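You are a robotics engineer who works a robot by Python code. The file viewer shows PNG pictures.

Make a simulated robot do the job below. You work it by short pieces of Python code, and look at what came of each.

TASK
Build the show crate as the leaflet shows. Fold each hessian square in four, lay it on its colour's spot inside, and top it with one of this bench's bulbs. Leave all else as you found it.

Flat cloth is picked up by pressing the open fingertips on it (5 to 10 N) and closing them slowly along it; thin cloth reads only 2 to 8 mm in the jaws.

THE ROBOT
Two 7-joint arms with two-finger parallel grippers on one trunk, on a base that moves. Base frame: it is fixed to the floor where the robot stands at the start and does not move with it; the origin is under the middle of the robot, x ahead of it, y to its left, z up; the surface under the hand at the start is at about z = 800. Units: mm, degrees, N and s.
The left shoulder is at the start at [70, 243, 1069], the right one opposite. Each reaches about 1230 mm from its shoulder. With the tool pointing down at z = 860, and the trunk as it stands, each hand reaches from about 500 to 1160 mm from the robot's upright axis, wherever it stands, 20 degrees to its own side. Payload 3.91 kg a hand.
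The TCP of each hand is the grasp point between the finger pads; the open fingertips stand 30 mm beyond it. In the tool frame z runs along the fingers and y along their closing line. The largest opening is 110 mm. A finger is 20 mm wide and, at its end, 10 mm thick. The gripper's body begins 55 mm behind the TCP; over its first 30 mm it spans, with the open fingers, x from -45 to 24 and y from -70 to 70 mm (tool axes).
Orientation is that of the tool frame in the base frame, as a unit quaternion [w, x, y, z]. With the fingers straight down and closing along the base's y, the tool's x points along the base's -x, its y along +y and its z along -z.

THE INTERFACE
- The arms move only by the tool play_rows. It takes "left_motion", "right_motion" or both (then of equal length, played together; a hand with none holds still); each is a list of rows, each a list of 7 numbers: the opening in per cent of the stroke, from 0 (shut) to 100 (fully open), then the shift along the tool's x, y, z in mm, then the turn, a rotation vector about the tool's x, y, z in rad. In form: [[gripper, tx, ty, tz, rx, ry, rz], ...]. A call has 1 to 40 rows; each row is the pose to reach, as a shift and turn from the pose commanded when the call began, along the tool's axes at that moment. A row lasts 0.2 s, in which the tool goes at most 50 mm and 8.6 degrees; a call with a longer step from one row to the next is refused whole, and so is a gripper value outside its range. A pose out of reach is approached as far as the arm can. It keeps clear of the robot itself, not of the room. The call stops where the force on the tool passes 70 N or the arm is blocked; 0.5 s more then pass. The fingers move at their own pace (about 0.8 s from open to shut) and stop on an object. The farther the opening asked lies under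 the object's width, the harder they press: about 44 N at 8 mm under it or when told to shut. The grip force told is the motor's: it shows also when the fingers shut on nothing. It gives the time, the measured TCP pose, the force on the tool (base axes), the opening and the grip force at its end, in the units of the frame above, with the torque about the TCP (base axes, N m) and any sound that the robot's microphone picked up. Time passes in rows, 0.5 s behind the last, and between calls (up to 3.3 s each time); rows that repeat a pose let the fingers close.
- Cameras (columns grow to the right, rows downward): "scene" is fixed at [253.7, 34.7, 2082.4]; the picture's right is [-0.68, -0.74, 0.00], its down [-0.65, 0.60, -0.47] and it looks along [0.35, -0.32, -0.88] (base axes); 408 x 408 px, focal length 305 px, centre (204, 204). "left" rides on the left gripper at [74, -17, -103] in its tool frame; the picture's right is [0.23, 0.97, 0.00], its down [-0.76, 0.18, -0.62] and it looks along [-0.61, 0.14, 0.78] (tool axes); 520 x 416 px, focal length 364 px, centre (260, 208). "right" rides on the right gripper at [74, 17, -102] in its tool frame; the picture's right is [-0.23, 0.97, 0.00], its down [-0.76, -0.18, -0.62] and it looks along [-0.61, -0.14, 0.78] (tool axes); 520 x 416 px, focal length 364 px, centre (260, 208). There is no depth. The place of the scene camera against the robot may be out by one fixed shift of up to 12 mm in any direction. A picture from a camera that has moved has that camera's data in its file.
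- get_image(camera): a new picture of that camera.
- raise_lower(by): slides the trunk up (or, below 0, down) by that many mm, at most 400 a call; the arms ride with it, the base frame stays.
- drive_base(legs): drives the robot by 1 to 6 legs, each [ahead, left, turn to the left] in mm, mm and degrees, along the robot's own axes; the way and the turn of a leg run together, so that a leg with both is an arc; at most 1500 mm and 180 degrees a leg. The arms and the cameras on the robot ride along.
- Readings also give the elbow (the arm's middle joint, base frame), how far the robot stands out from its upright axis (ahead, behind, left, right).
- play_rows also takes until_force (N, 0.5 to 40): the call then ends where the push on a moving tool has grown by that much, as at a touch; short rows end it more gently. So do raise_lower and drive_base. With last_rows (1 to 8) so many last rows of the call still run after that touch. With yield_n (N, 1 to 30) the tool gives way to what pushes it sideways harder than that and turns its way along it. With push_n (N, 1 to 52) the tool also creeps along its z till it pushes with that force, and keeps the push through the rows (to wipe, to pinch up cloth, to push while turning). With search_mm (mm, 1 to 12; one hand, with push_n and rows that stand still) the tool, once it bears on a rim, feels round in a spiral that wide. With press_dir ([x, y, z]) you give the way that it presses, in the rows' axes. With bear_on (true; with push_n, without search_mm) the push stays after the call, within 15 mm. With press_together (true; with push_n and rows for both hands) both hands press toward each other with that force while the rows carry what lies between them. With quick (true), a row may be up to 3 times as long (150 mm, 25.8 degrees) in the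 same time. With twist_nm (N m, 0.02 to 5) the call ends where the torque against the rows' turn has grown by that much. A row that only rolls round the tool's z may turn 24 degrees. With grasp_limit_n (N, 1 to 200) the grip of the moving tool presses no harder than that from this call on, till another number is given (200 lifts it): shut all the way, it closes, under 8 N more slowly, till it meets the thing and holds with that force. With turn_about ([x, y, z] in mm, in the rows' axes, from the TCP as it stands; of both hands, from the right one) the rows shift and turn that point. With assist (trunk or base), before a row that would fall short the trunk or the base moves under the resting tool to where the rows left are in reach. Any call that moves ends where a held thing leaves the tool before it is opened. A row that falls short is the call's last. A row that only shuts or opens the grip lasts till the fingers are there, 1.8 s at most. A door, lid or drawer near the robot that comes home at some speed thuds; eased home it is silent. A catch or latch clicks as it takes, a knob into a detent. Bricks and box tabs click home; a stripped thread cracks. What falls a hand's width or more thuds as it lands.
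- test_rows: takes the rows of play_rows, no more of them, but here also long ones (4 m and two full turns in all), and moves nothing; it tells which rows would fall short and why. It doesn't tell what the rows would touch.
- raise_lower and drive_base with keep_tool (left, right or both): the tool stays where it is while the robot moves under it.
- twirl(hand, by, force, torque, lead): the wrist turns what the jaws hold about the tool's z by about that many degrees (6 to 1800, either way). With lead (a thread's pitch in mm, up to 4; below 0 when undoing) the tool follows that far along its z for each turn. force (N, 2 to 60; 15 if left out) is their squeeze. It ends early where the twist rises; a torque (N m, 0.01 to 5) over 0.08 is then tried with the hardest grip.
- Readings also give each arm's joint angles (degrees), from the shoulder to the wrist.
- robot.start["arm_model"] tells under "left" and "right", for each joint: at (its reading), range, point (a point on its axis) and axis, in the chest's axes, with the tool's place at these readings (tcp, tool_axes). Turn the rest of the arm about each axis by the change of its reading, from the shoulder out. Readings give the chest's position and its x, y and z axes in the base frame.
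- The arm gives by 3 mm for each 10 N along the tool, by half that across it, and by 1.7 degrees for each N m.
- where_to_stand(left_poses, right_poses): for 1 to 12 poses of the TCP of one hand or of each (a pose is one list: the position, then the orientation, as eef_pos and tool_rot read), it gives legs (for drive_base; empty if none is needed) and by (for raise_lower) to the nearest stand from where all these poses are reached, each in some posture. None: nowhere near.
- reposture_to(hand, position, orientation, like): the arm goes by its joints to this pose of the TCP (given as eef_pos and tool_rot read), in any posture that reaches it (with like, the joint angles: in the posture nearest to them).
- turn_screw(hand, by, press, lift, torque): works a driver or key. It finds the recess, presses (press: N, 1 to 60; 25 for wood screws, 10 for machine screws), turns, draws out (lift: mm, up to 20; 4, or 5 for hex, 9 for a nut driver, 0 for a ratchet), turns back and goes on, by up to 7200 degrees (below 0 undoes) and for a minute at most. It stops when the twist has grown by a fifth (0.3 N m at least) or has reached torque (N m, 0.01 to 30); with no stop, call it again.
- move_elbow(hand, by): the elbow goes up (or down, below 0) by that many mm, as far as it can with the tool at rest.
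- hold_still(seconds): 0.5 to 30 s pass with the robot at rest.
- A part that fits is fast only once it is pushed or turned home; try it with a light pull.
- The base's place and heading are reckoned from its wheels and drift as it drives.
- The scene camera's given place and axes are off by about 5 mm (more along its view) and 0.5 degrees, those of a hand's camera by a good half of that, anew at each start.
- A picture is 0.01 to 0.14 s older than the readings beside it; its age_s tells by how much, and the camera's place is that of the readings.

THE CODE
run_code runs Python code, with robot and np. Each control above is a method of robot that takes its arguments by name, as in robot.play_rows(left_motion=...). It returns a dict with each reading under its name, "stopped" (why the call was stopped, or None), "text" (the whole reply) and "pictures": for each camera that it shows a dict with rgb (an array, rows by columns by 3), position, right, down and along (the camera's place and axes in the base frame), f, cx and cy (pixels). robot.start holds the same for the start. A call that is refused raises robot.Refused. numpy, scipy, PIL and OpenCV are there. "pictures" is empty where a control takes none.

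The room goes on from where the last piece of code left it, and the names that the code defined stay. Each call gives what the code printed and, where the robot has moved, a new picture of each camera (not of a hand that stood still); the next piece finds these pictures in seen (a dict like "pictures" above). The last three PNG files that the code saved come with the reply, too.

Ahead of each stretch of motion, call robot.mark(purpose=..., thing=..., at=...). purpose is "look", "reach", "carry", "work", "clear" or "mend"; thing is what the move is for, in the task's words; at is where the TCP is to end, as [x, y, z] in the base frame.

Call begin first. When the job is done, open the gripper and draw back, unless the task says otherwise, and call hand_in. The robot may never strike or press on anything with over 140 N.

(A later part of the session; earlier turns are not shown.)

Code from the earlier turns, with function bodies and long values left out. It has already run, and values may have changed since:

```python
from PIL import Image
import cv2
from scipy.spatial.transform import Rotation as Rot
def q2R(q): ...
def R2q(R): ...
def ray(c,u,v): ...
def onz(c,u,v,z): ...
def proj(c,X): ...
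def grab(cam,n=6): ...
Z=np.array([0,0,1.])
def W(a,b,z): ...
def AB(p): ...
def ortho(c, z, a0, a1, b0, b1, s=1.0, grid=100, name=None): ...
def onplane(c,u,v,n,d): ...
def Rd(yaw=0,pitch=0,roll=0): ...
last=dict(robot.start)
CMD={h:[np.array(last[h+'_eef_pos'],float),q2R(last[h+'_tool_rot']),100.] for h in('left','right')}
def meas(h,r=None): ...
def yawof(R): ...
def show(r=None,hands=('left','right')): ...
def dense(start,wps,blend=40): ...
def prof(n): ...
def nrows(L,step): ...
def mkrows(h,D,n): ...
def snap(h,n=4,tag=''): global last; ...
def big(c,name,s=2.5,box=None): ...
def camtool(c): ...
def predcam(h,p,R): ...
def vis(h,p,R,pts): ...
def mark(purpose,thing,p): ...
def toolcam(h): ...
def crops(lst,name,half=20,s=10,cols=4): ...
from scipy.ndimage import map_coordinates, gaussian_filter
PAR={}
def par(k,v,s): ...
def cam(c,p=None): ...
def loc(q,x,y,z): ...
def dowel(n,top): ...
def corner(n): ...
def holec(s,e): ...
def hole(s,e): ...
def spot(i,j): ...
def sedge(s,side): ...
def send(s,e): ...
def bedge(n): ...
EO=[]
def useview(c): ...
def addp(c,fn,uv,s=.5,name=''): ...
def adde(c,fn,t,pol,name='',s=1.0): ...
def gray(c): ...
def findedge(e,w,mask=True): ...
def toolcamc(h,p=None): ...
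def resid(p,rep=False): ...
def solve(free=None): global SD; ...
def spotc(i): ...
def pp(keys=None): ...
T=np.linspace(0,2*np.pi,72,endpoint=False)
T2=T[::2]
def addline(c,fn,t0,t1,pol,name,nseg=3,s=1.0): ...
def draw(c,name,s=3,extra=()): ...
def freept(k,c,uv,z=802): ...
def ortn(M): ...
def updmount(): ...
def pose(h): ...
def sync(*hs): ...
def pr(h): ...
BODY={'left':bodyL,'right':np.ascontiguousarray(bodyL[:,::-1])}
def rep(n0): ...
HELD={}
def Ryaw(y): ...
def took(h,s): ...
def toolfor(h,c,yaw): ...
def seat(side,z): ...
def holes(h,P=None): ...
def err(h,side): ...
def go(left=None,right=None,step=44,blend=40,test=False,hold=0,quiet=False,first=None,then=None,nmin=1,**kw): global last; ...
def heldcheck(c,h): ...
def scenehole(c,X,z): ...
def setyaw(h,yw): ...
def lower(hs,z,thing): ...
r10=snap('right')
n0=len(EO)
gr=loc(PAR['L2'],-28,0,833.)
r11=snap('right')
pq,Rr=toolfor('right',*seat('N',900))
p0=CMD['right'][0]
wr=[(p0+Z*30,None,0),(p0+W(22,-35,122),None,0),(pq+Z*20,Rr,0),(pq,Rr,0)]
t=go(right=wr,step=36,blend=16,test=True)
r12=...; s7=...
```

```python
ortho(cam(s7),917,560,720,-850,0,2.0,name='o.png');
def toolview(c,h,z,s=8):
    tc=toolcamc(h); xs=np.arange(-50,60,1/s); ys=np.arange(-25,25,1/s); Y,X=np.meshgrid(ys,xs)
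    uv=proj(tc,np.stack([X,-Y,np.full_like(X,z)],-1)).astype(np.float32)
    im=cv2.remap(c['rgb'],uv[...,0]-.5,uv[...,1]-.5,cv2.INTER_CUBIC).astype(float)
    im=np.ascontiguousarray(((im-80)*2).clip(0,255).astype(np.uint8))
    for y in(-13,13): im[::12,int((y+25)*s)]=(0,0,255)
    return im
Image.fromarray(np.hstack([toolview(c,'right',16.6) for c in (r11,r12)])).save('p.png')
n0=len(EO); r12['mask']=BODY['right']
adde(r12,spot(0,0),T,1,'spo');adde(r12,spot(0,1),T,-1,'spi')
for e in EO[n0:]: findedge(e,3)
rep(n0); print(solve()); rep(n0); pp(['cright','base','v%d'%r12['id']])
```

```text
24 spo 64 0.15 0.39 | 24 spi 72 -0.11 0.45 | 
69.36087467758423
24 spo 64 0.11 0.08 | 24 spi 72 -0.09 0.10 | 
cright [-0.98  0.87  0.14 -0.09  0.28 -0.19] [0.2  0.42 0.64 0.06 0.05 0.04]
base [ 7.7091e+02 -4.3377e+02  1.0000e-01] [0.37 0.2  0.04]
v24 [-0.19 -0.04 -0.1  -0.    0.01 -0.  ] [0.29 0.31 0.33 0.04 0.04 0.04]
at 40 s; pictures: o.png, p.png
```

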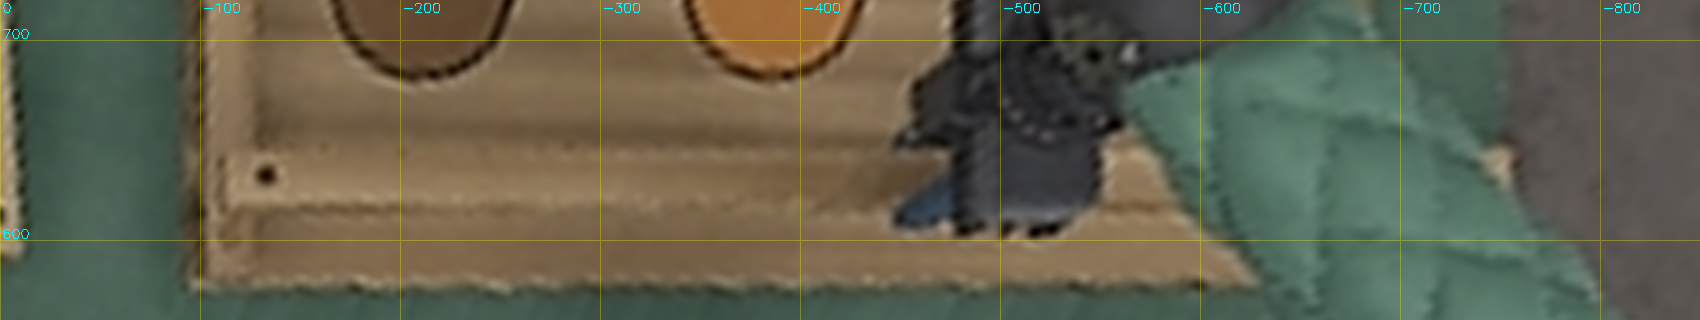

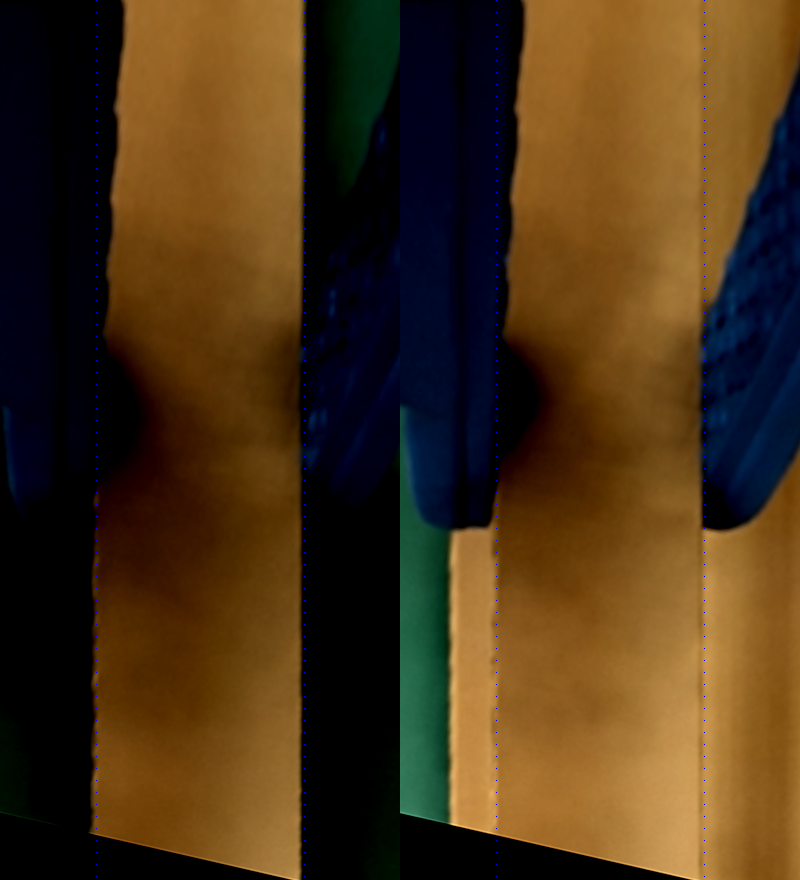

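```python
setyaw('right',0.14); err('right','N')
lower({'right':'N'},829.5,'long slat')
```

```text
right hole-tip {'NR': [0.1, 0.0, 9.6], 'NL': [1.6, -0.0, 4.3]}
right ab [ 630.5 -461.8  864. ] yaw 90.09 zax [ 0.     0.004 -1.   ] F [0.6 0.1 1.2] T [-0.12 -0.03  0.02] gap 25.4 gf 44.2 J [64.3, 116.7, -74.8, 126.9, 94.3, -76.3, -53.9] elb [ 208. -722. 1170.]
t 43.5 stopped None base [-3.3, 0.2, -0.2] trunk [-514.0, 426.0] []
right hole-tip {'NR': [-1.1, 0.2, -63.6], 'NL': [0.2, 0.2, -61.6]}
at 44 s; pictures: scene, right
```

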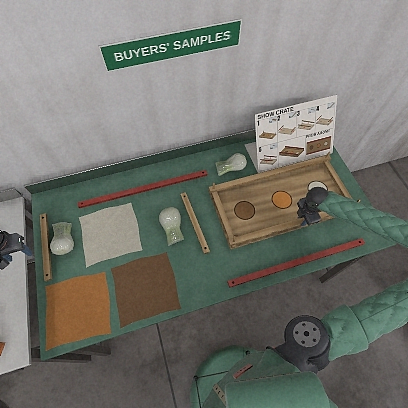

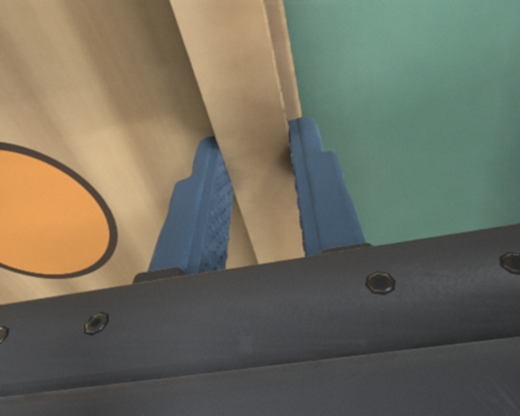

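```python
sync()
gr=loc(PAR['S2'],0,0,833.);Rr=Rd(PAR['S2'][2]); gl=loc(PAR['S3'],26,0,833.);Rl=Rd(PAR['S3'][2])
wr=[(CMD['right'][0]+Z*100,None,34),(gr+Z*125,Rr,36),(gr,Rr,36)]; wl=[(gl+Z*110,Rl,33),(gl,Rl,33)]
t=go(left=wl,right=wr,first={'right':34},blend=35,test=True)
if 'every row' in t['text']:
    mark('reach','short slats',gr)
    go(left=wl,right=wr,first={'right':34},blend=35)
    pr('left');pr('right'); l6=snap('left'); r13=snap('right')
```

```text
18 rows: every row is in reach
left ab [898.  663.3 832.4] yaw -0.18 zax [-0.003  0.003 -1.   ] F [-0.2 -0.2  0. ] T [ 0.03 -0.03 -0.01] gap 35.9 gf 0.0 J [87.8, 15.7, -88.8, 35.2, 87.9, -88.1, -5.8] elb [ 394.  574. 1048.]
right ab [7.838e+02 6.000e-01 8.325e+02] yaw 3.80 zax [ 0.002  0.    -1.   ] F [0.1 0.2 0.1] T [-0.02  0.01  0.  ] gap 40.2 gf 0.1 J [69.3, 59.6, -68.4, 113.2, 81.2, -96.9, 72.2] elb [ 617. -475.  974.]
t 48.0 stopped None base [-3.3, 0.2, -0.2] trunk [-514.0, 426.0] []
left [898.03 663.27 832.4 ] yaw -0.25 z [-0.18  0.27]
right [7.8378e+02 6.0000e-01 8.3250e+02] yaw 3.85 z [0.13 0.02]
at 48 s; pictures: scene, right, left
```

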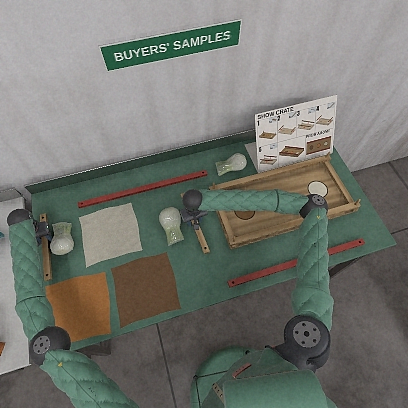

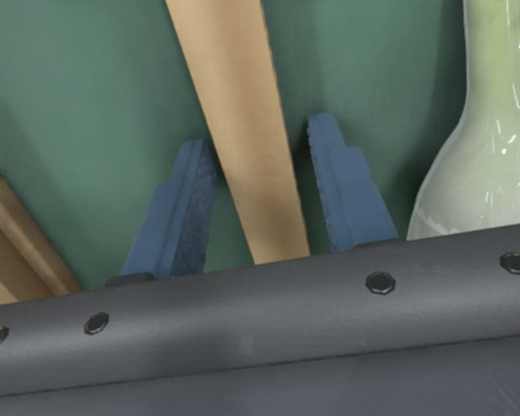

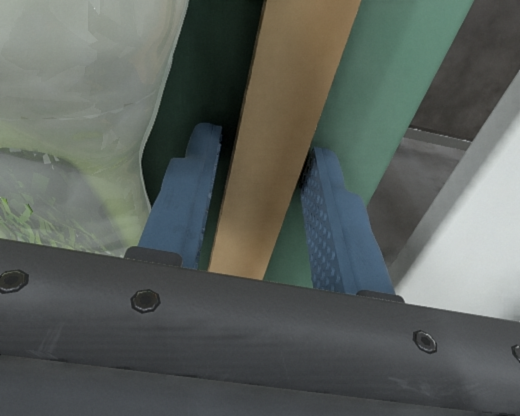

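```python
n0=len(EO); l6['mask']=BODY['left']; r13['mask']=BODY['right']
addline(l6,sedge('S3',1),-70,25,-1,'eS3',2,1.5); addline(r13,sedge('S2',-1),-50,45,-1,'eS2',2,1.5)
for e in EO[n0:]: findedge(e,4)
rep(n0); print(solve(['S2','S3','v%d'%l6['id'],'v%d'%r13['id']])); pp(['S2','S3'])
mark('reach','short slats',gr)
go(left=[(None,None,0)],right=[(None,None,0)],hold=1)
took('left','S3');took('right','S2'); l7=snap('left'); r14=snap('right')
setyaw('left',heldcheck(l7,'left'));setyaw('right',heldcheck(r14,'right')); sync()
pl,Rl=toolfor('left',*seat('L',901)); pq,Rr=toolfor('right',*seat('R',901))
wl=[(CMD['left'][0]+Z*135,None,0),(pl+Z*32,Rl,0),(pl,Rl,0)]; wr=[(CMD['right'][0]+Z*135,None,0),(pq+Z*32,Rr,0),(pq,Rr,0)]
t=go(left=wl,right=wr,test=True,step=42,blend=25)
if 'every row' in t['text']:
    mark('carry','short slats',pl)
    go(left=wl,right=wr,step=42,blend=25)
    l8=snap('left');r15=snap('right'); heldcheck(l8,'left');heldcheck(r15,'right')
    err('left','L');err('right','R')
```

```text
26 eS3 20 -0.19 0.14 | 26 eS3 20 -0.12 0.23 | 27 eS2 20 1.02 0.19 | 27 eS2 20 0.79 0.17 | 
70.83158664967586
S2 [ 7.849e+02 -4.000e-01  3.650e+00] [0.15 0.06 0.04]
S3 [ 8.7126e+02  6.6339e+02 -4.0000e-02] [0.16 0.09 0.05]
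left ab [898.2 663.2 832.5] yaw -0.29 zax [ 0.002  0.002 -1.   ] F [ 0.2 -0.   0.3] T [-0.02  0.05  0.  ] gap 25.0 gf 43.6 J [87.7, 16.0, -88.6, 35.5, 87.9, -87.9, -5.7] elb [ 393.  576. 1048.]
right ab [7.841e+02 4.000e-01 8.326e+02] yaw 3.80 zax [ 0.002  0.    -1.   ] F [0.  0.4 0.2] T [-0.03 -0.16  0.01] gap 25.0 gf 43.4 J [69.3, 59.6, -68.4, 113.1, 81.3, -96.9, 72.1] elb [ 617. -475.  974.]
t 49.0 stopped None base [-3.3, 0.2, -0.2] trunk [-514.0, 426.0] []
left S3 in tool [ 2.697e+01 -2.000e-02  3.289e+01] yaw -0.23
right S2 in tool [-0.71 -0.89 33.05] yaw 0.22
left edge y 12.84 yaw -0.11 n 19/29 sd 0.06
right edge y -12.90 yaw 0.19 n 19/29 sd 0.04
25 rows: every row is in reach
left ab [ 799.1 -133.3  937.1] yaw -0.07 zax [ 0.002  0.002 -1.   ] F [ 0.  -0.3 -0.1] T [ 0.04 -0.01  0.  ] gap 25.0 gf 44.1 J [93.7, -17.7, -86.6, 66.3, 91.9, -93.0, 59.1] elb [ 501.  281. 1104.]
right ab [ 770.1 -734.4  934.2] yaw 0.04 zax [-0.004  0.001 -1.   ] F [-0.1  0.2 -0.7] T [-0.   -0.01  0.  ] gap 25.0 gf 43.6 J [71.5, 109.9, -72.4, 87.2, 96.0, -90.1, 3.2] elb [ 260. -721. 1128.]
t 55.2 stopped None base [-3.3, 0.2, -0.2] trunk [-514.0, 426.0] []
left edge y 12.79 yaw -0.09 n 15/28 sd 0.04
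right edge y -12.84 yaw 0.14 n 17/29 sd 0.04
left hole-tip {'NL': [1.8, 0.8, 12.1], 'FL': [1.8, 0.4, 12.0]}
right hole-tip {'NR': [-0.7, -0.2, 9.7], 'FR': [-0.7, -1.0, 8.4]}
at 55 s; pictures: scene, right, left
```

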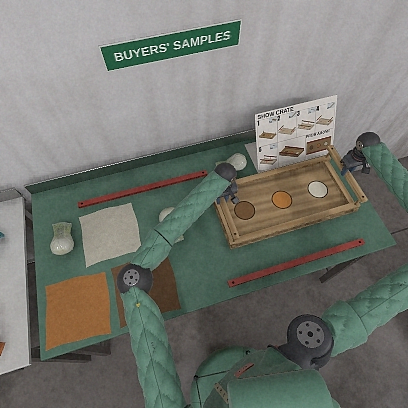

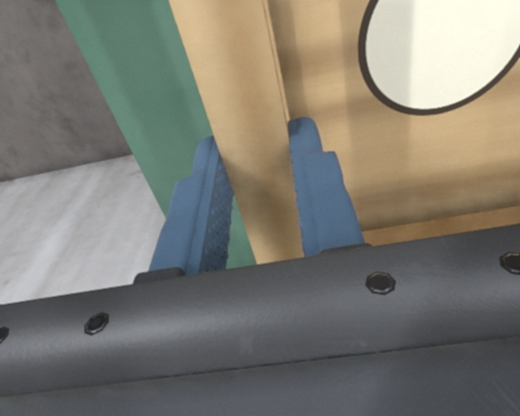

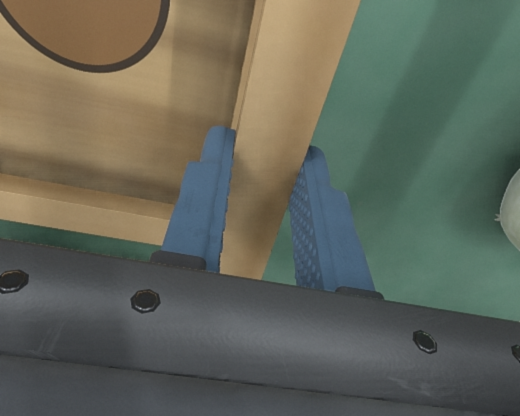

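```python
n0=len(EO); l8['mask']=BODY['left'];r15['mask']=BODY['right']
for c,i in((l8,1),(r15,-1)): adde(c,spot(i,0),T,1,'spo');adde(c,spot(i,1),T,-1,'spi')
for e in EO[n0:]: findedge(e,3)
rep(n0)
lower({'left':'L','right':'R'},847.5,'short slats')
s8=snap('scene',8); ortho(cam(s8),866,400,1150,-850,550,1.2,name='o.png');
```

```text
30 spo 28 0.35 0.15 | 30 spi 29 0.68 0.17 | 31 spo 35 0.09 0.09 | 31 spi 37 -0.15 0.07 | 
left ab [ 797.3 -133.5  880.4] yaw 0.04 zax [ 0.004  0.001 -1.   ] F [ 2.8 -0.3  3.3] T [ 0.    0.   -0.07] gap 25.0 gf 43.4 J [90.6, -17.5, -89.5, 67.1, 89.9, -90.0, 59.6] elb [ 502.  284. 1074.]
right ab [ 770.5 -733.5  880.2] yaw 0.04 zax [ 0.002  0.    -1.   ] F [ 0.3 -0.3  2.3] T [0.04 0.32 0.02] gap 25.0 gf 44.2 J [70.1, 109.8, -77.2, 87.7, 96.6, -83.7, 3.3] elb [ 262. -721. 1127.]
t 58.0 stopped None base [-3.3, 0.2, -0.2] trunk [-514.0, 426.0] []
left hole-tip {'NL': [0.1, 0.4, -44.9], 'FL': [0.1, 0.3, -44.5]}
right hole-tip {'NR': [-0.2, 0.7, -45.0], 'FR': [-0.2, -0.1, -45.0]}
at 58 s; pictures: scene, right, left, o.png
```

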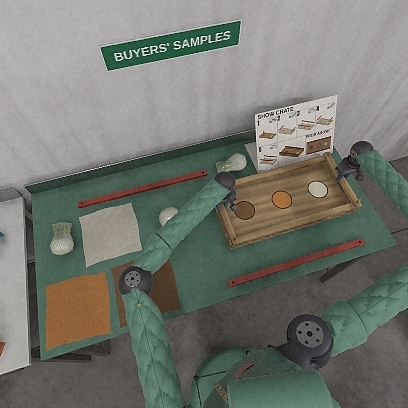

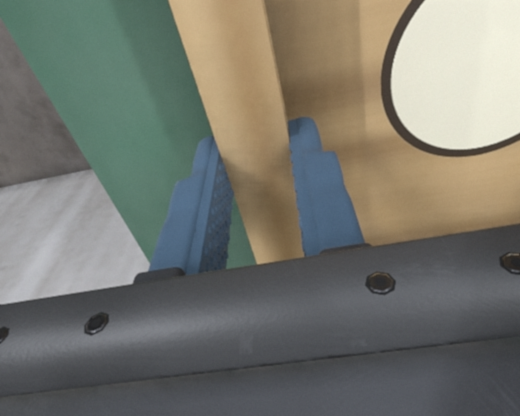

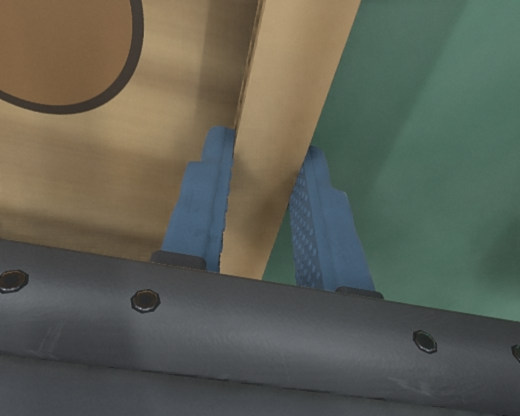

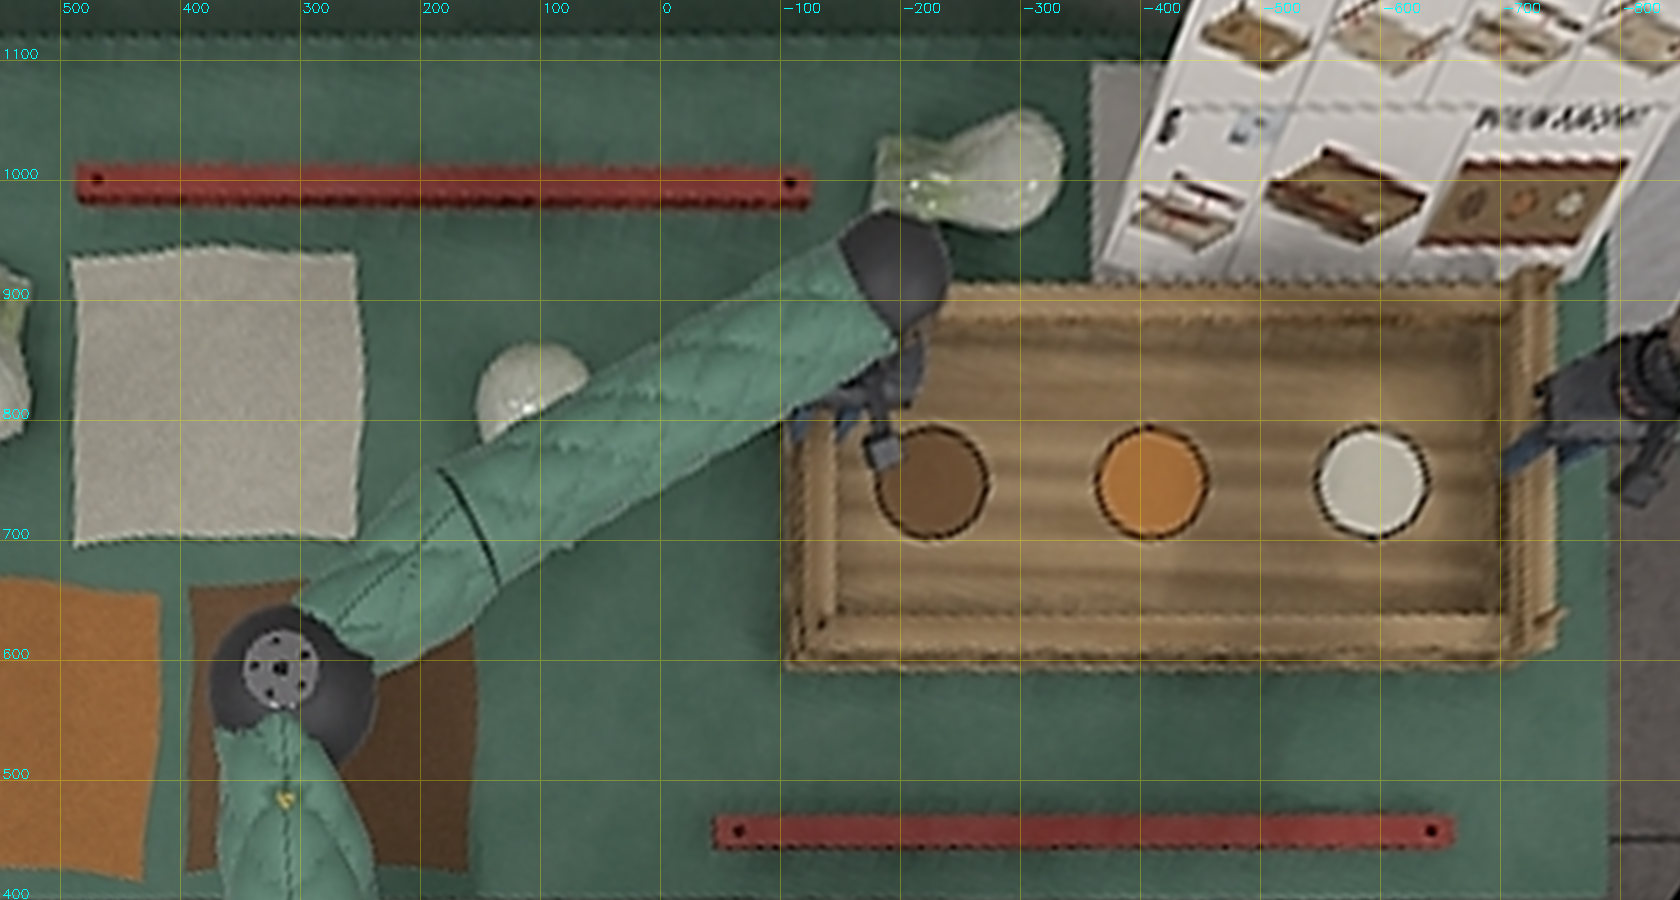

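```python
sync()
PT=dict(h=(468,-73.5,818),h2=(468,-673.5,818),NL=(631,-134,892))
for (a,b,z,yw) in [(500,-120,980,-60),(480,-100,980,-70),(470,-120,1000,-50),(490,-90,970,-80),(490,-80,970,-70)]: print((a,b,z,yw),vis('left',W(a,b,z),Rd(yw),PT))
gl=loc(PAR['R1'],0,0,833.);Rl=Rd(PAR['R1'][2]-180)
go(left=[(CMD['left'][0]+Z*110,None,34),(W(490,-90,970),Rd(-80),36),(gl+Z*70,Rl),(gl,Rl),(gl+Z*110,Rl),(W(631,-434,940),Rl),(W(631,-434,898),Rl)],test=True,blend=0)
```

```text
(500, -120, 980, -60) {'NL': (380, 233)}
(480, -100, 980, -70) {'h': (266, 10)}
(470, -120, 1000, -50) {'NL': (364, 250)}
(490, -90, 970, -80) {'h': (237, 21)}
(490, -80, 970, -70) {'h': (236, 32), 'NL': (381, 265)}
31 rows: left hand would fall short: row 19, 20, 21, 22, 23, 24, 25, 26, 27, 28, 29, 30, 31 (row 19: joint 2 at its end (1 is at the shoulder); short by 32.0 mm and 1.0 degrees; no clear posture reaches the last pose from here; it does with the base 0.0 mm ahead and -200.0 to the left; with assist the robot looks for a place from which the rows are in reach)
at 58 s; pictures: scene
```

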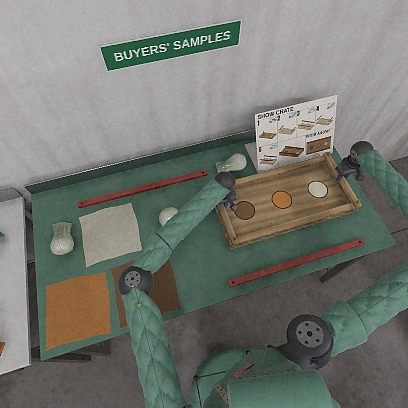

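```python
PT=dict(h2=(468,-673.5,818),NR=(631,-734,892))
for (a,b,z,yw,pt) in [(490,-670,965,80,0),(490,-680,970,70,0),(480,-690,970,80,0),(500,-660,975,50,0)]: print((a,b,z,yw),vis('right',W(a,b,z),Rd(yw,pt),PT))
Rg=Rd(PAR['R1'][2],22)
def tipat(X,R,clear=0):
    "TCP so that the middle of the fingertips' end is over X and their lowest corner is at X's height"
    low=min((R@np.array([sx*10,0,30.]))[2] for sx in(-1,1)); e=R@np.array([0,0,30.])
    return np.array([X[0]-e[0],X[1]-e[1],X[2]-low])
gr=tipat(loc(PAR['R1'],-14,0,802.),Rg); print(AB(gr))
go(right=[(CMD['right'][0]+Z*100,None,34),(W(485,-690,970),Rd(80),36),(gr+W(0,-25,70),Rg),(gr,Rg),(gr+W(10,-10,130),Rg),(W(631,-460,965),Rg),(W(631,-460,898),Rg)],test=True,blend=0,step=48)
go(left=[(CMD['left'][0]+Z*100,None,34),(W(565,370,1060),Rd(-90),50),(W(565,370,831),Rd(-90),50)],test=True)
```

```text
(490, -670, 965, 80) {'h2': (288, 44)}
(490, -680, 970, 70) {'h2': (292, 50)}
(480, -690, 970, 80) {'h2': (284, 76)}
(500, -660, 975, 50) {'NR': (40, 193)}
[ 468.04441969 -398.72809835  833.56158157]
29 rows: every row is in reach
22 rows: every row is in reach
at 58 s; pictures: scene
```

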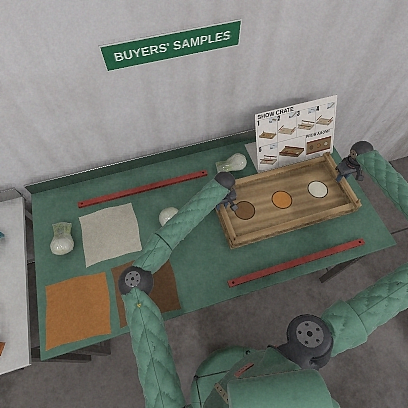

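```python
show(); sync()
wr=[(CMD['right'][0]+Z*105,None,34),(W(485,-688,972),Rd(80),36)]
wl=[(CMD['left'][0]+Z*120,None,34),(W(565,370,1060),Rd(-90),100)]
t=go(left=wl,right=wr,first={'left':34,'right':34},blend=35,test=True)
if 'every row' in t['text']:
    mark('reach','red long slat',gr)
    go(left=wl,right=wr,first={'left':34,'right':34},blend=35)
    l9=snap('left');r16=snap('right'); s9=snap('scene',8); big(r16,'r.png',2); big(l9,'l.png',2)
    print(proj(cam(r16),holec('R1',-1)(PAR))*2)
```

```text
left ab [ 797.3 -133.5  880.4] yaw 0.04 zax [ 0.004  0.001 -1.   ] F [ 2.8 -0.3  3.3] T [ 0.    0.   -0.07] gap 25.0 gf 43.4 J [90.6, -17.5, -89.5, 67.1, 89.9, -90.0, 59.6] elb [ 502.  284. 1074.]
right ab [ 770.5 -733.5  880.2] yaw 0.04 zax [ 0.002  0.    -1.   ] F [ 0.3 -0.3  2.3] T [0.04 0.32 0.02] gap 25.0 gf 44.2 J [70.1, 109.8, -77.2, 87.7, 96.6, -83.7, 3.3] elb [ 262. -721. 1127.]
t 58.0 stopped None base [-3.3, 0.2, -0.2] trunk [-514.0, 426.0] []
18 rows: every row is in reach
left ab [ 563.1  368.7 1058.2] yaw -89.50 zax [-0.004  0.    -1.   ] F [ 0.4 -0.1  0.1] T [ 0.02  0.05 -0.01] gap 108.8 gf 0.0 J [99.2, 39.9, -80.3, 113.1, 102.9, -101.4, -39.4] elb [ 218.  721. 1145.]
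right ab [ 483.9 -688.9  970.6] yaw 80.28 zax [ 0.007 -0.    -1.   ] F [-0.2  0.   0.5] T [ 0.   -0.03  0.  ] gap 39.8 gf 0.1 J [81.4, 139.8, -77.7, 118.7, 98.9, -92.1, -75.4] elb [ -23. -695. 1135.]
t 64.1 stopped None base [-3.3, 0.2, -0.2] trunk [-513.0, 427.0] []
[582.01529973 138.86516792]
at 64 s; pictures: scene, right, left, r.png, l.png
```

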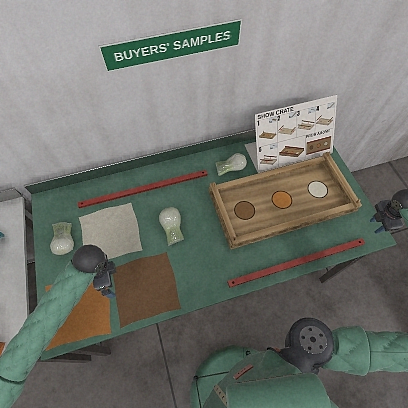

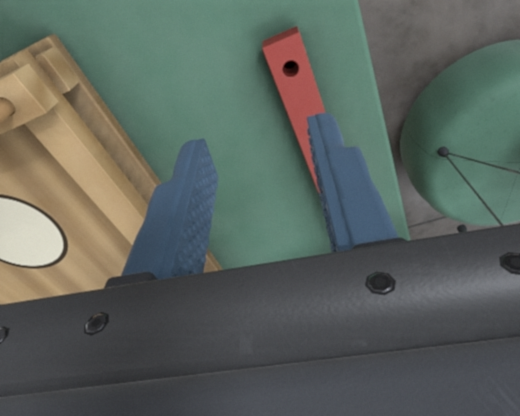

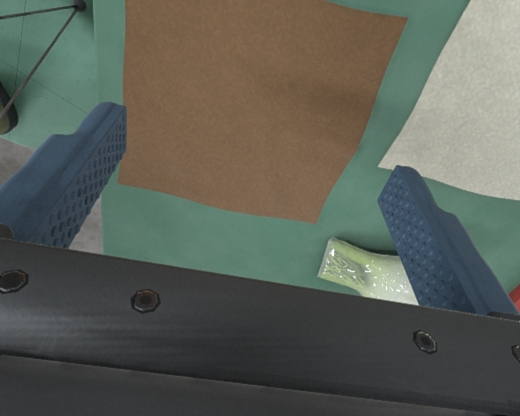

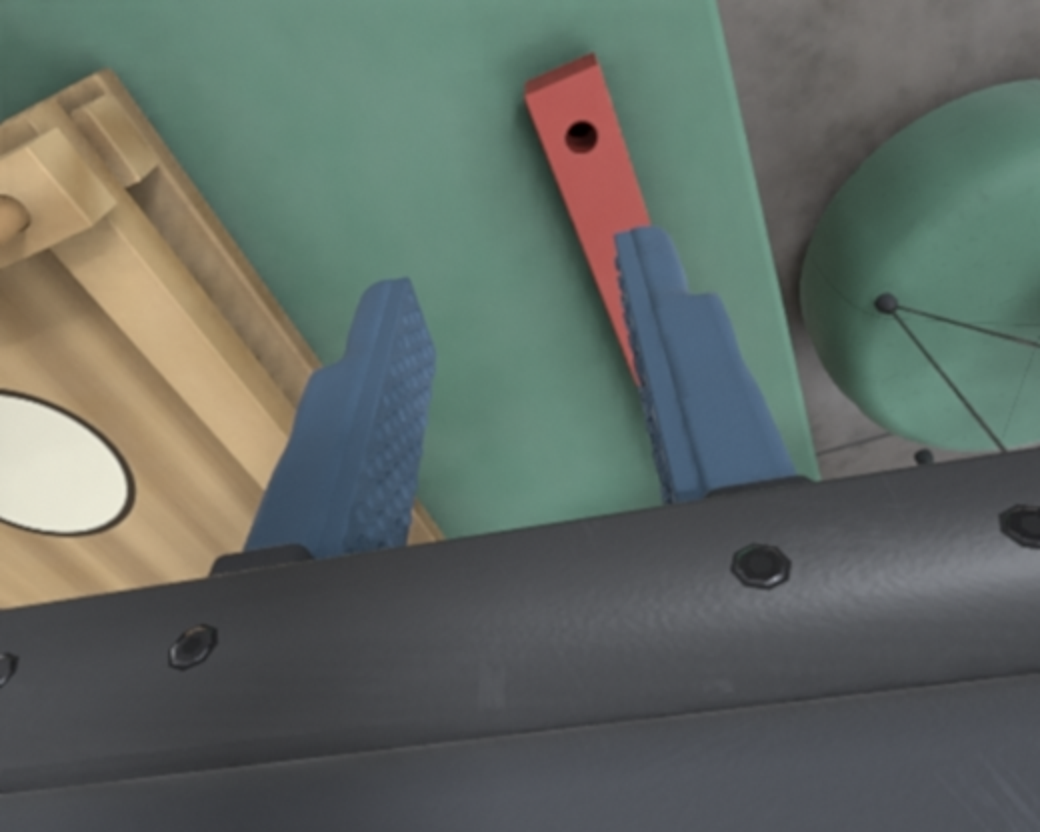

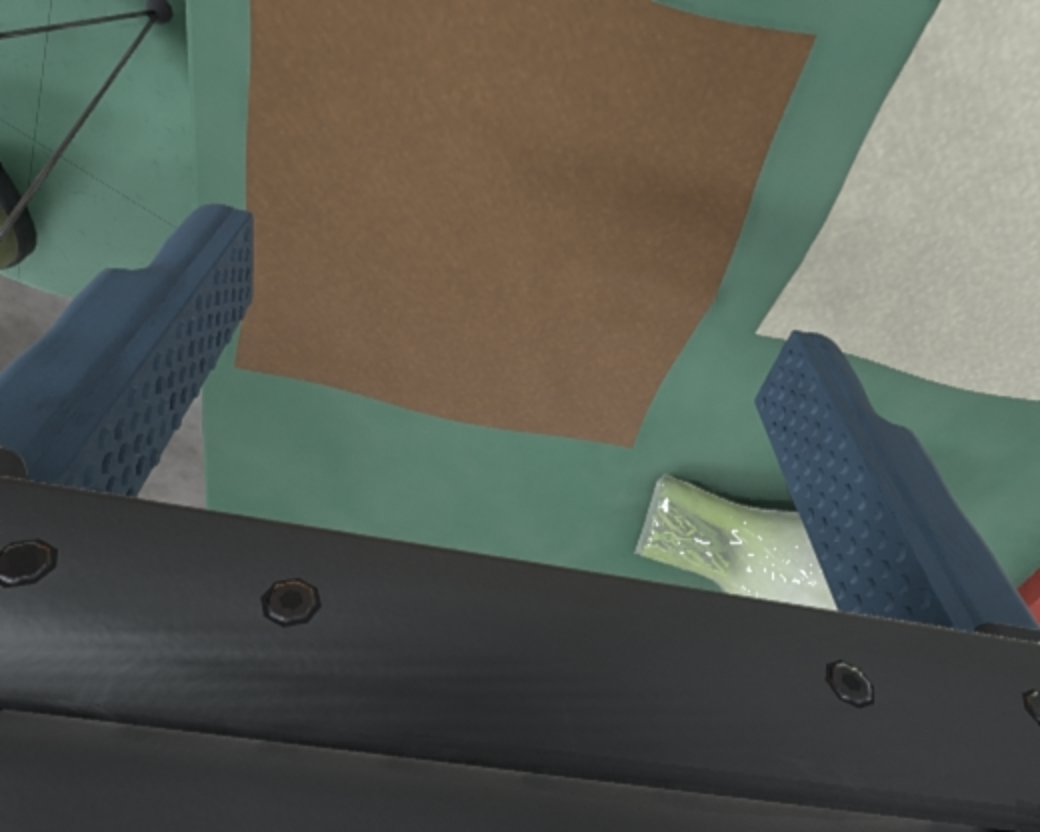

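```python
n0=len(EO); r16['mask']=BODY['right']
adde(r16,hole('R1',-1),T2,1,'hR1'); addline(r16,sedge('R1',-1),-318,-230,-1,'eR1',2,1.5)
for w in(3,2):
    for e in EO[n0:]: findedge(e,w)
    solve(['R1','v%d'%r16['id']])
rep(n0); pp(['R1'])
def heldcheck(c,h,xr=((-42,-20),(16,54))):
    s,t,Rs=HELD[h]; sg=1 if h=='left' else -1; tc=toolcamc(h)
    ex=Rs[:,0].copy(); ex[1]=0; ex/=np.linalg.norm(ex); ex*=np.sign(ex[0])
    top=t+Rs@np.array([0,0,18.]); top[1]=0; o=top-ex*(top[0]/ex[0])
    xs=np.r_[np.linspace(*xr[0],20),np.linspace(*xr[1],30)]
    X=o+xs[:,None]*ex+np.array([0,sg*13.,0])
    ys=np.arange(-1.5,1.51,.03); G=X[:,None]+ys[None,:,None]*np.array([0,1,0])
    uv=proj(tc,G); img=gaussian_filter(c['rgb'].astype(float),(0.6,0.6,0))
    pr_=np.stack([map_coordinates(img[...,k],[uv[...,1]-.5,uv[...,0]-.5],order=3,mode='nearest') for k in range(3)],-1)
    g=np.linalg.norm(pr_[:,10:]-pr_[:,:-10],axis=2); i=g.argmax(1); y=ys[5:-5][i]+sg*13
    ok=(g.max(1)>5)&(i>0)&(i<g.shape[1]-1)&(uv[:,50,1]>3)&(BODY[h][(uv[:,50,1]+6).astype(int).clip(0,415),uv[:,50,0].astype(int)]==0)
    for it in range(3):
        k=np.polyfit(xs[ok],y[ok],1); d=np.polyval(k,xs)-y; ok&=abs(d)<max(2.2*d[ok].std(),.05)
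    print(h,'edge y %.2f yaw %.2f n %d/%d sd %.2f'%(k[1],np.degrees(k[0]),(ok&(xs<0)).sum(),(ok&(xs>0)).sum(),d[ok].std())); return np.degrees(k[0])
def setyaw(h,yw):
    Rs=HELD[h][2]; ex=Rs[:,0]*np.sign(Rs[0,0]); cur=np.arcsin(ex[1]); HELD[h][2]=Rot.from_rotvec(-Rs[:,2]*(np.radians(yw)-cur)).as_matrix()@Rs
def took(h,s):
    p,R=pose(h); c=loc(PAR[s],0,0,PAR['zs'][0]-18); t=R.T@(c-p); Rs=R.T@Ryaw(PAR[s][2])
    print(h,s,'in tool',t.round(2),'yaw',np.degrees(np.arcsin(Rs[1,0]*np.sign(Rs[0,0]))).round(2))
    t[1]=0; HELD[h]=[s,t,Rs]
sync('right')
Rg=Rd(PAR['R1'][2],22); gr=tipat(loc(PAR['R1'],-14,0,802.),Rg)
wr=[(gr+W(0,-25,65),Rg,36),(gr,Rg,36)]
t=go(right=wr,blend=25,step=40,test=True)
if 'every row' in t['text']:
    mark('reach','red long slat',gr)
    go(right=wr,blend=25,step=40); pr('right'); print(AB(gr))
```

```text
34 hR1 36 -0.06 0.09 | 34 eR1 20 0.01 0.07 | 34 eR1 20 0.01 0.04 | 
R1 [ 468.02 -373.79   90.07] [0.07 0.45 0.07]
11 rows: every row is in reach
right ab [ 467.5 -398.8  833.4] yaw 90.24 zax [-0.004  0.375 -0.927] F [-0.1  0.2 -0.5] T [ 0.01 -0.02 -0.01] gap 39.8 gf 0.1 J [88.7, 133.3, -98.2, 141.8, 102.5, -71.9, -60.6] elb [  31. -715. 1071.]
t 66.8 stopped None base [-3.3, 0.2, -0.2] trunk [-513.0, 427.0] []
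right [ 467.53 -398.77  833.4 ] yaw 90.27 z [-0.22 21.5 ]
[ 468.04789498 -399.03283242  833.56158157]
at 67 s; pictures: scene, right
```

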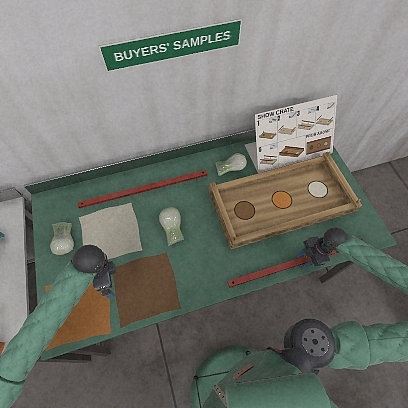

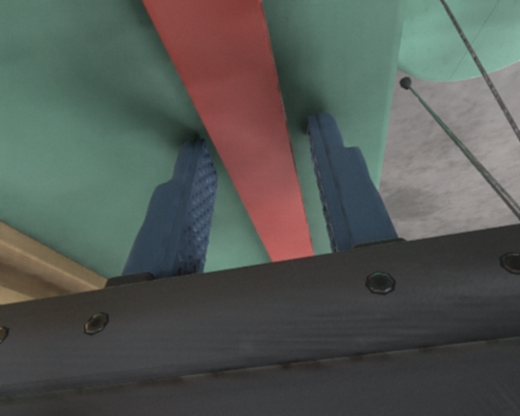

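```python
go(right=[(None,None,0)],hold=1)
took('right','R1'); r17=snap('right'); setyaw('right',heldcheck(r17,'right',((-55,-22),(16,44)))); sync('right')
pq,Rr=toolfor('right',*seat('N',902)); p0=CMD['right'][0]
wr=[(p0+Z*25,None,0),(p0+W(40,-15,122),None,0),(pq+Z*20,Rr,0),(pq,Rr,0)]
t=go(right=wr,step=36,blend=16,test=True)
if 'every row' in t['text']:
    mark('carry','red long slat',pq)
    go(right=wr,step=36,blend=16)
    r18=snap('right'); setyaw('right',heldcheck(r18,'right',((-55,-22),(16,44)))); err('right','N'); s10=snap('scene',8)
    for X in holes('right'): print(AB(X).round(1),scenehole(s10,X+Z*18,X[2]+18).round(1))
    ortho(cam(s10),920,560,720,-850,0,2.0,name='o.png');
```

```text
right ab [ 467.9 -398.9  833.2] yaw 90.24 zax [-0.004  0.375 -0.927] F [-0.1 -0.  -0.7] T [ 0.01 -0.03 -0.01] gap 25.4 gf 44.1 J [88.7, 133.3, -98.2, 141.8, 102.5, -72.0, -60.5] elb [  31. -715. 1072.]
t 67.8 stopped None base [-3.3, 0.2, -0.2] trunk [-513.0, 427.0] []
right R1 in tool [-10.69  -0.33  40.61] yaw 0.21
right edge y -12.92 yaw 0.21 n 20/30 sd 0.04
10 rows: every row is in reach
right ab [ 630.9 -459.9  935.9] yaw 90.24 zax [-0.004  0.375 -0.927] F [-0.5 -0.1 -2.3] T [ 0.02 -0.07 -0.02] gap 25.4 gf 43.9 J [88.7, 118.7, -83.6, 121.6, 112.7, -83.7, -62.6] elb [ 168. -732. 1078.]
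t 70.3 stopped None base [-3.3, 0.2, -0.2] trunk [-513.0, 427.0] []
right edge y -12.81 yaw 0.12 n 18/28 sd 0.04
right hole-tip {'NR': [-0.0, -0.7, 10.1], 'NL': [-0.5, -0.7, 10.1]}
[ 631.4 -734.8  902.3] [ 630.9 -736.2  920.3]
[ 629.8 -134.8  902.2] [ 632.1 -135.1  920.2]
at 70 s; pictures: scene, right, o.png
```

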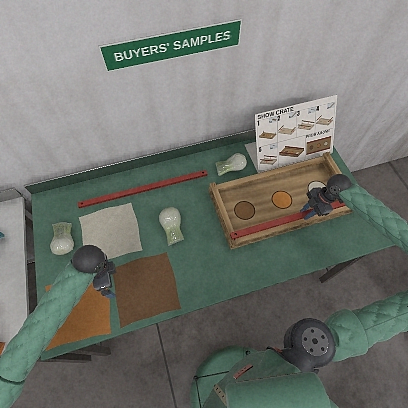

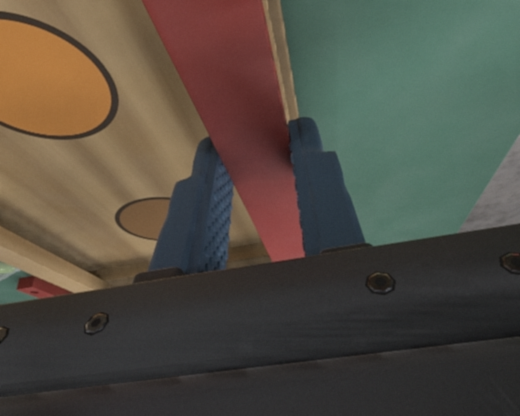

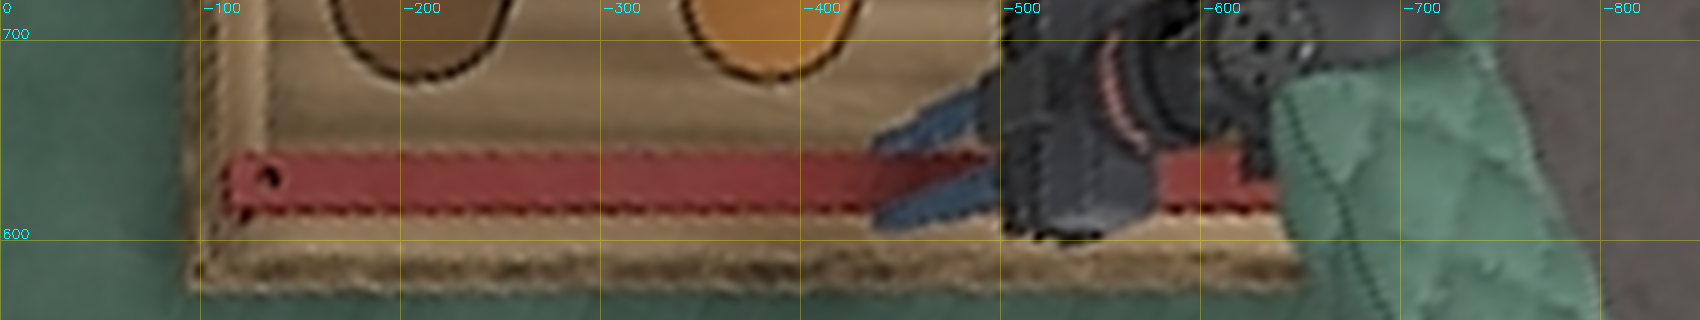

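```python
lower({'right':'N'},865.3,'red long slat')
s11=snap('scene',8); ortho(cam(s11),884,560,1000,-850,0,2.0,name='o.png');
```

```text
right ab [ 630.7 -459.2  898.8] yaw 90.25 zax [-0.005  0.377 -0.926] F [-1.4  0.4  1.5] T [ 0.07 -0.08 -0.03] gap 25.4 gf 43.7 J [87.3, 118.9, -87.2, 121.8, 111.0, -79.4, -64.1] elb [ 167. -732. 1082.]
t 72.3 stopped None base [-3.3, 0.2, -0.2] trunk [-513.0, 427.0] []
right hole-tip {'NR': [-0.3, -0.0, -27.3], 'NL': [-0.7, -0.0, -26.5]}
at 72 s; pictures: scene, right, o.png
```

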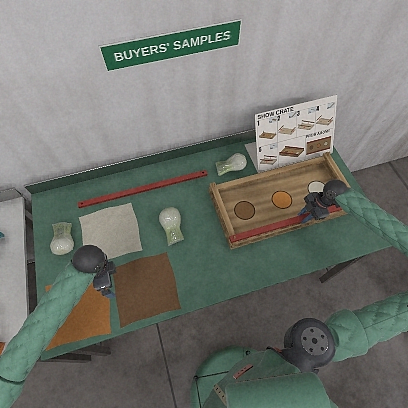

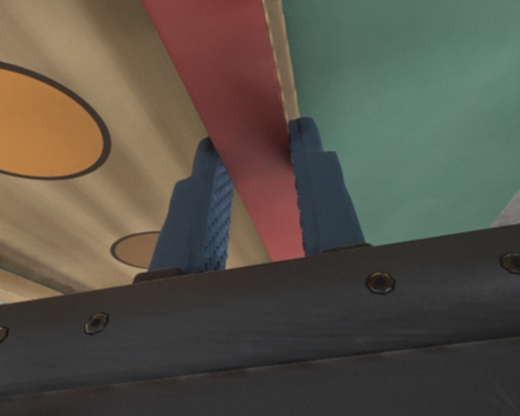

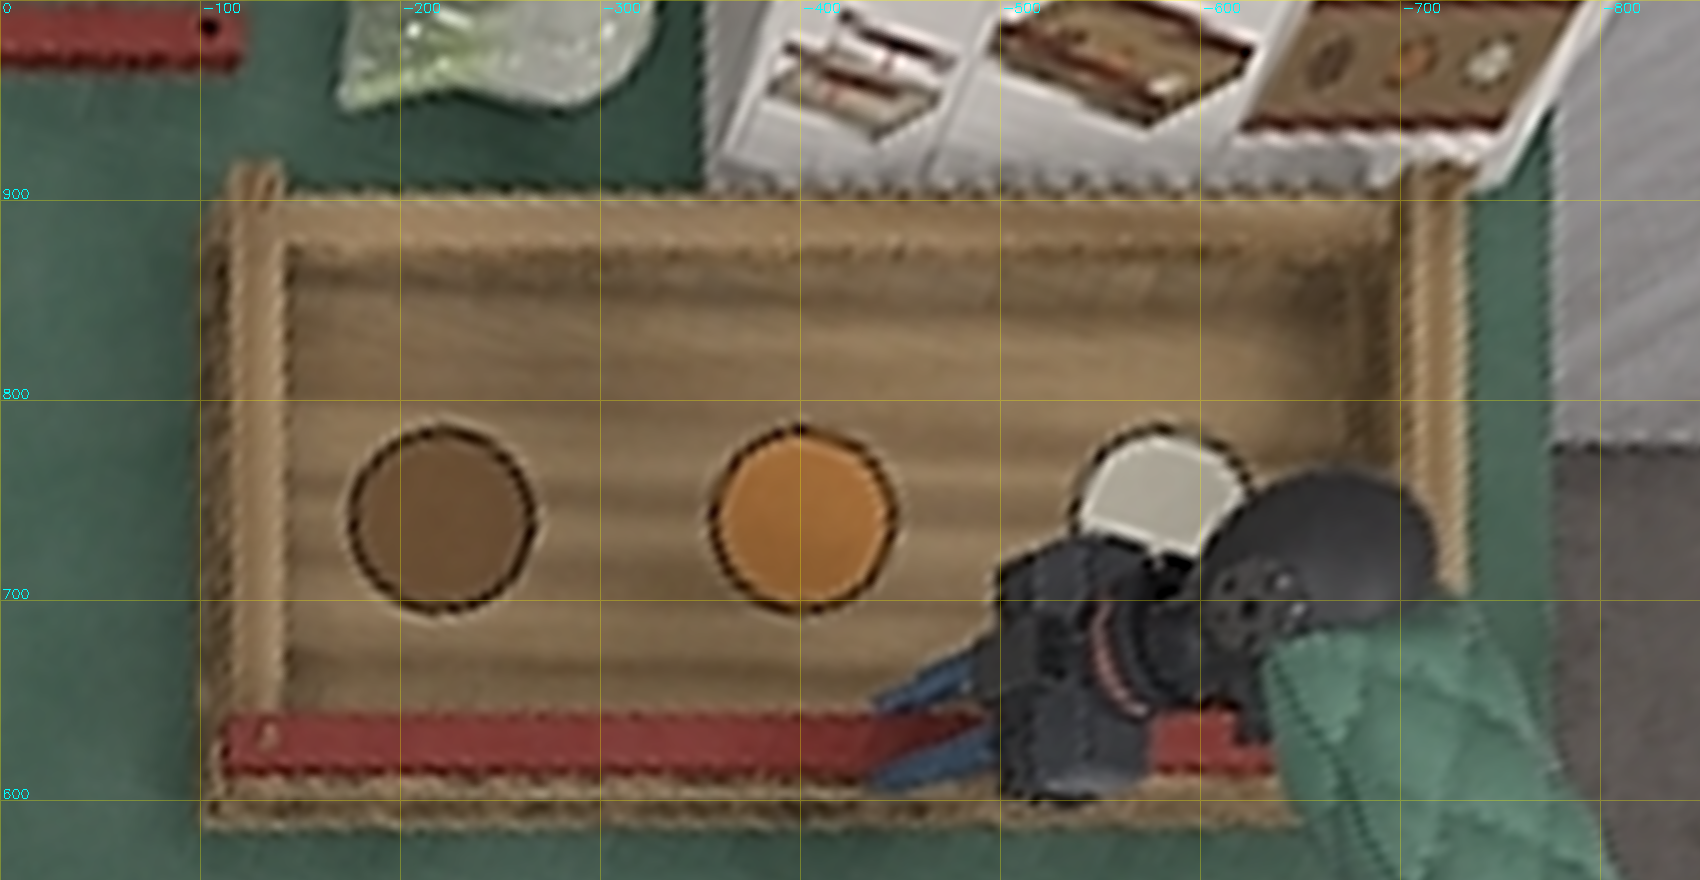

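```python
sync('right')
PT=dict(h=(1032.5,-117.8,818))
for (a,b,z,yw) in [(980,-150,1020,90),(1000,-140,1000,90),(960,-160,1030,90),(990,-130,1000,90)]: print((a,b,z,yw),vis('right',W(a,b,z),Rd(yw),PT))
gr=loc(PAR['R2'],0,0,833.);Rr=Rd(PAR['R2'][2])
wr=[(CMD['right'][0]+W(0,-15,85),None,34),(W(1000,-135,1005),Rd(90),36)]
go(right=wr+[(gr+Z*90,Rr),(gr,Rr)],first={'right':34},blend=30,test=True)
t=go(right=wr,first={'right':34},blend=30,test=True)
if 'every row' in t['text']:
    mark('reach','red long slat',gr)
    go(right=wr,first={'right':34},blend=30)
    r19=snap('right'); print(proj(cam(r19),holec('R2',-1)(PAR)))
```

```text
(980, -150, 1020, 90) {'h': (208, 95)}
(1000, -140, 1000, 90) {'h': (225, 87)}
(960, -160, 1030, 90) {'h': (192, 106)}
(990, -130, 1000, 90) {'h': (209, 77)}
25 rows: every row is in reach
16 rows: every row is in reach
right ab [1002.2 -136.5 1003.6] yaw 89.68 zax [-0.002  0.001 -1.   ] F [-0.3  0.2 -0.1] T [-0.02 -0.05  0.  ] gap 40.2 gf 0.0 J [90.7, 59.5, -76.2, 81.4, 87.9, -103.8, -43.0] elb [ 632. -466. 1082.]
t 76.4 stopped None base [-3.3, 0.2, -0.2] trunk [-513.0, 427.0] []
[231.98162935  76.9464825 ]
at 76 s; pictures: scene, right
```

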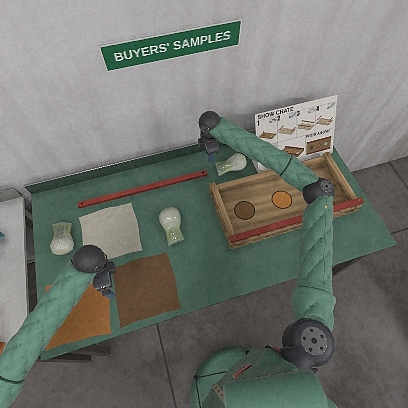

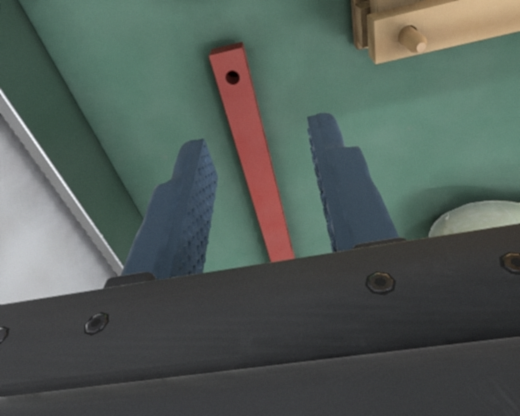

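```python
n0=len(EO); r19['mask']=BODY['right']
adde(r19,hole('R2',-1),T2,1,'hR2'); addline(r19,sedge('R2',-1),-318,-110,-1,'eR2',3,1.5); addline(r19,sedge('R2',1),110,318,-1,'eR2',3,1.5)
for w in(3,2):
    for e in EO[n0:]: findedge(e,w)
    solve(['R2','v%d'%r19['id']])
rep(n0); pp(['R2'])
uvt=proj(cam(r19),dowel('FL',1)(PAR)); print(uvt); crops([(r19,uvt,[uvt])],'d.png',cols=1)
sync('right')
gr=loc(PAR['R2'],0,0,833.);Rr=Rd(PAR['R2'][2])
mark('reach','red long slat',gr)
go(right=[(gr+Z*52,Rr,36)],blend=30)
```

```text
40 hR2 36 0.11 0.10 | 40 eR2 20 -0.12 0.07 | 40 eR2 20 -0.12 0.05 | 40 eR2 20 -0.14 0.06 | 40 eR2 20 -0.14 0.18 | 40 eR2 20 -0.15 0.19 | 40 eR2 20 -0.12 0.17 | 
R2 [1030.55  182.47   89.66] [0.3  0.26 0.05]
[422.47232084  47.15152477]
right ab [1029.7  182.   884.6] yaw 89.84 zax [ 0.  0. -1.] F [-0.4  0.   0. ] T [ 0.01 -0.05  0.01] gap 40.2 gf 0.0 J [86.2, 31.2, -80.1, 62.4, 83.1, -94.8, -34.2] elb [ 707. -212. 1044.]
t 79.5 stopped None base [-3.3, 0.2, -0.2] trunk [-513.0, 427.0] []
at 80 s; pictures: scene, right, d.png
```

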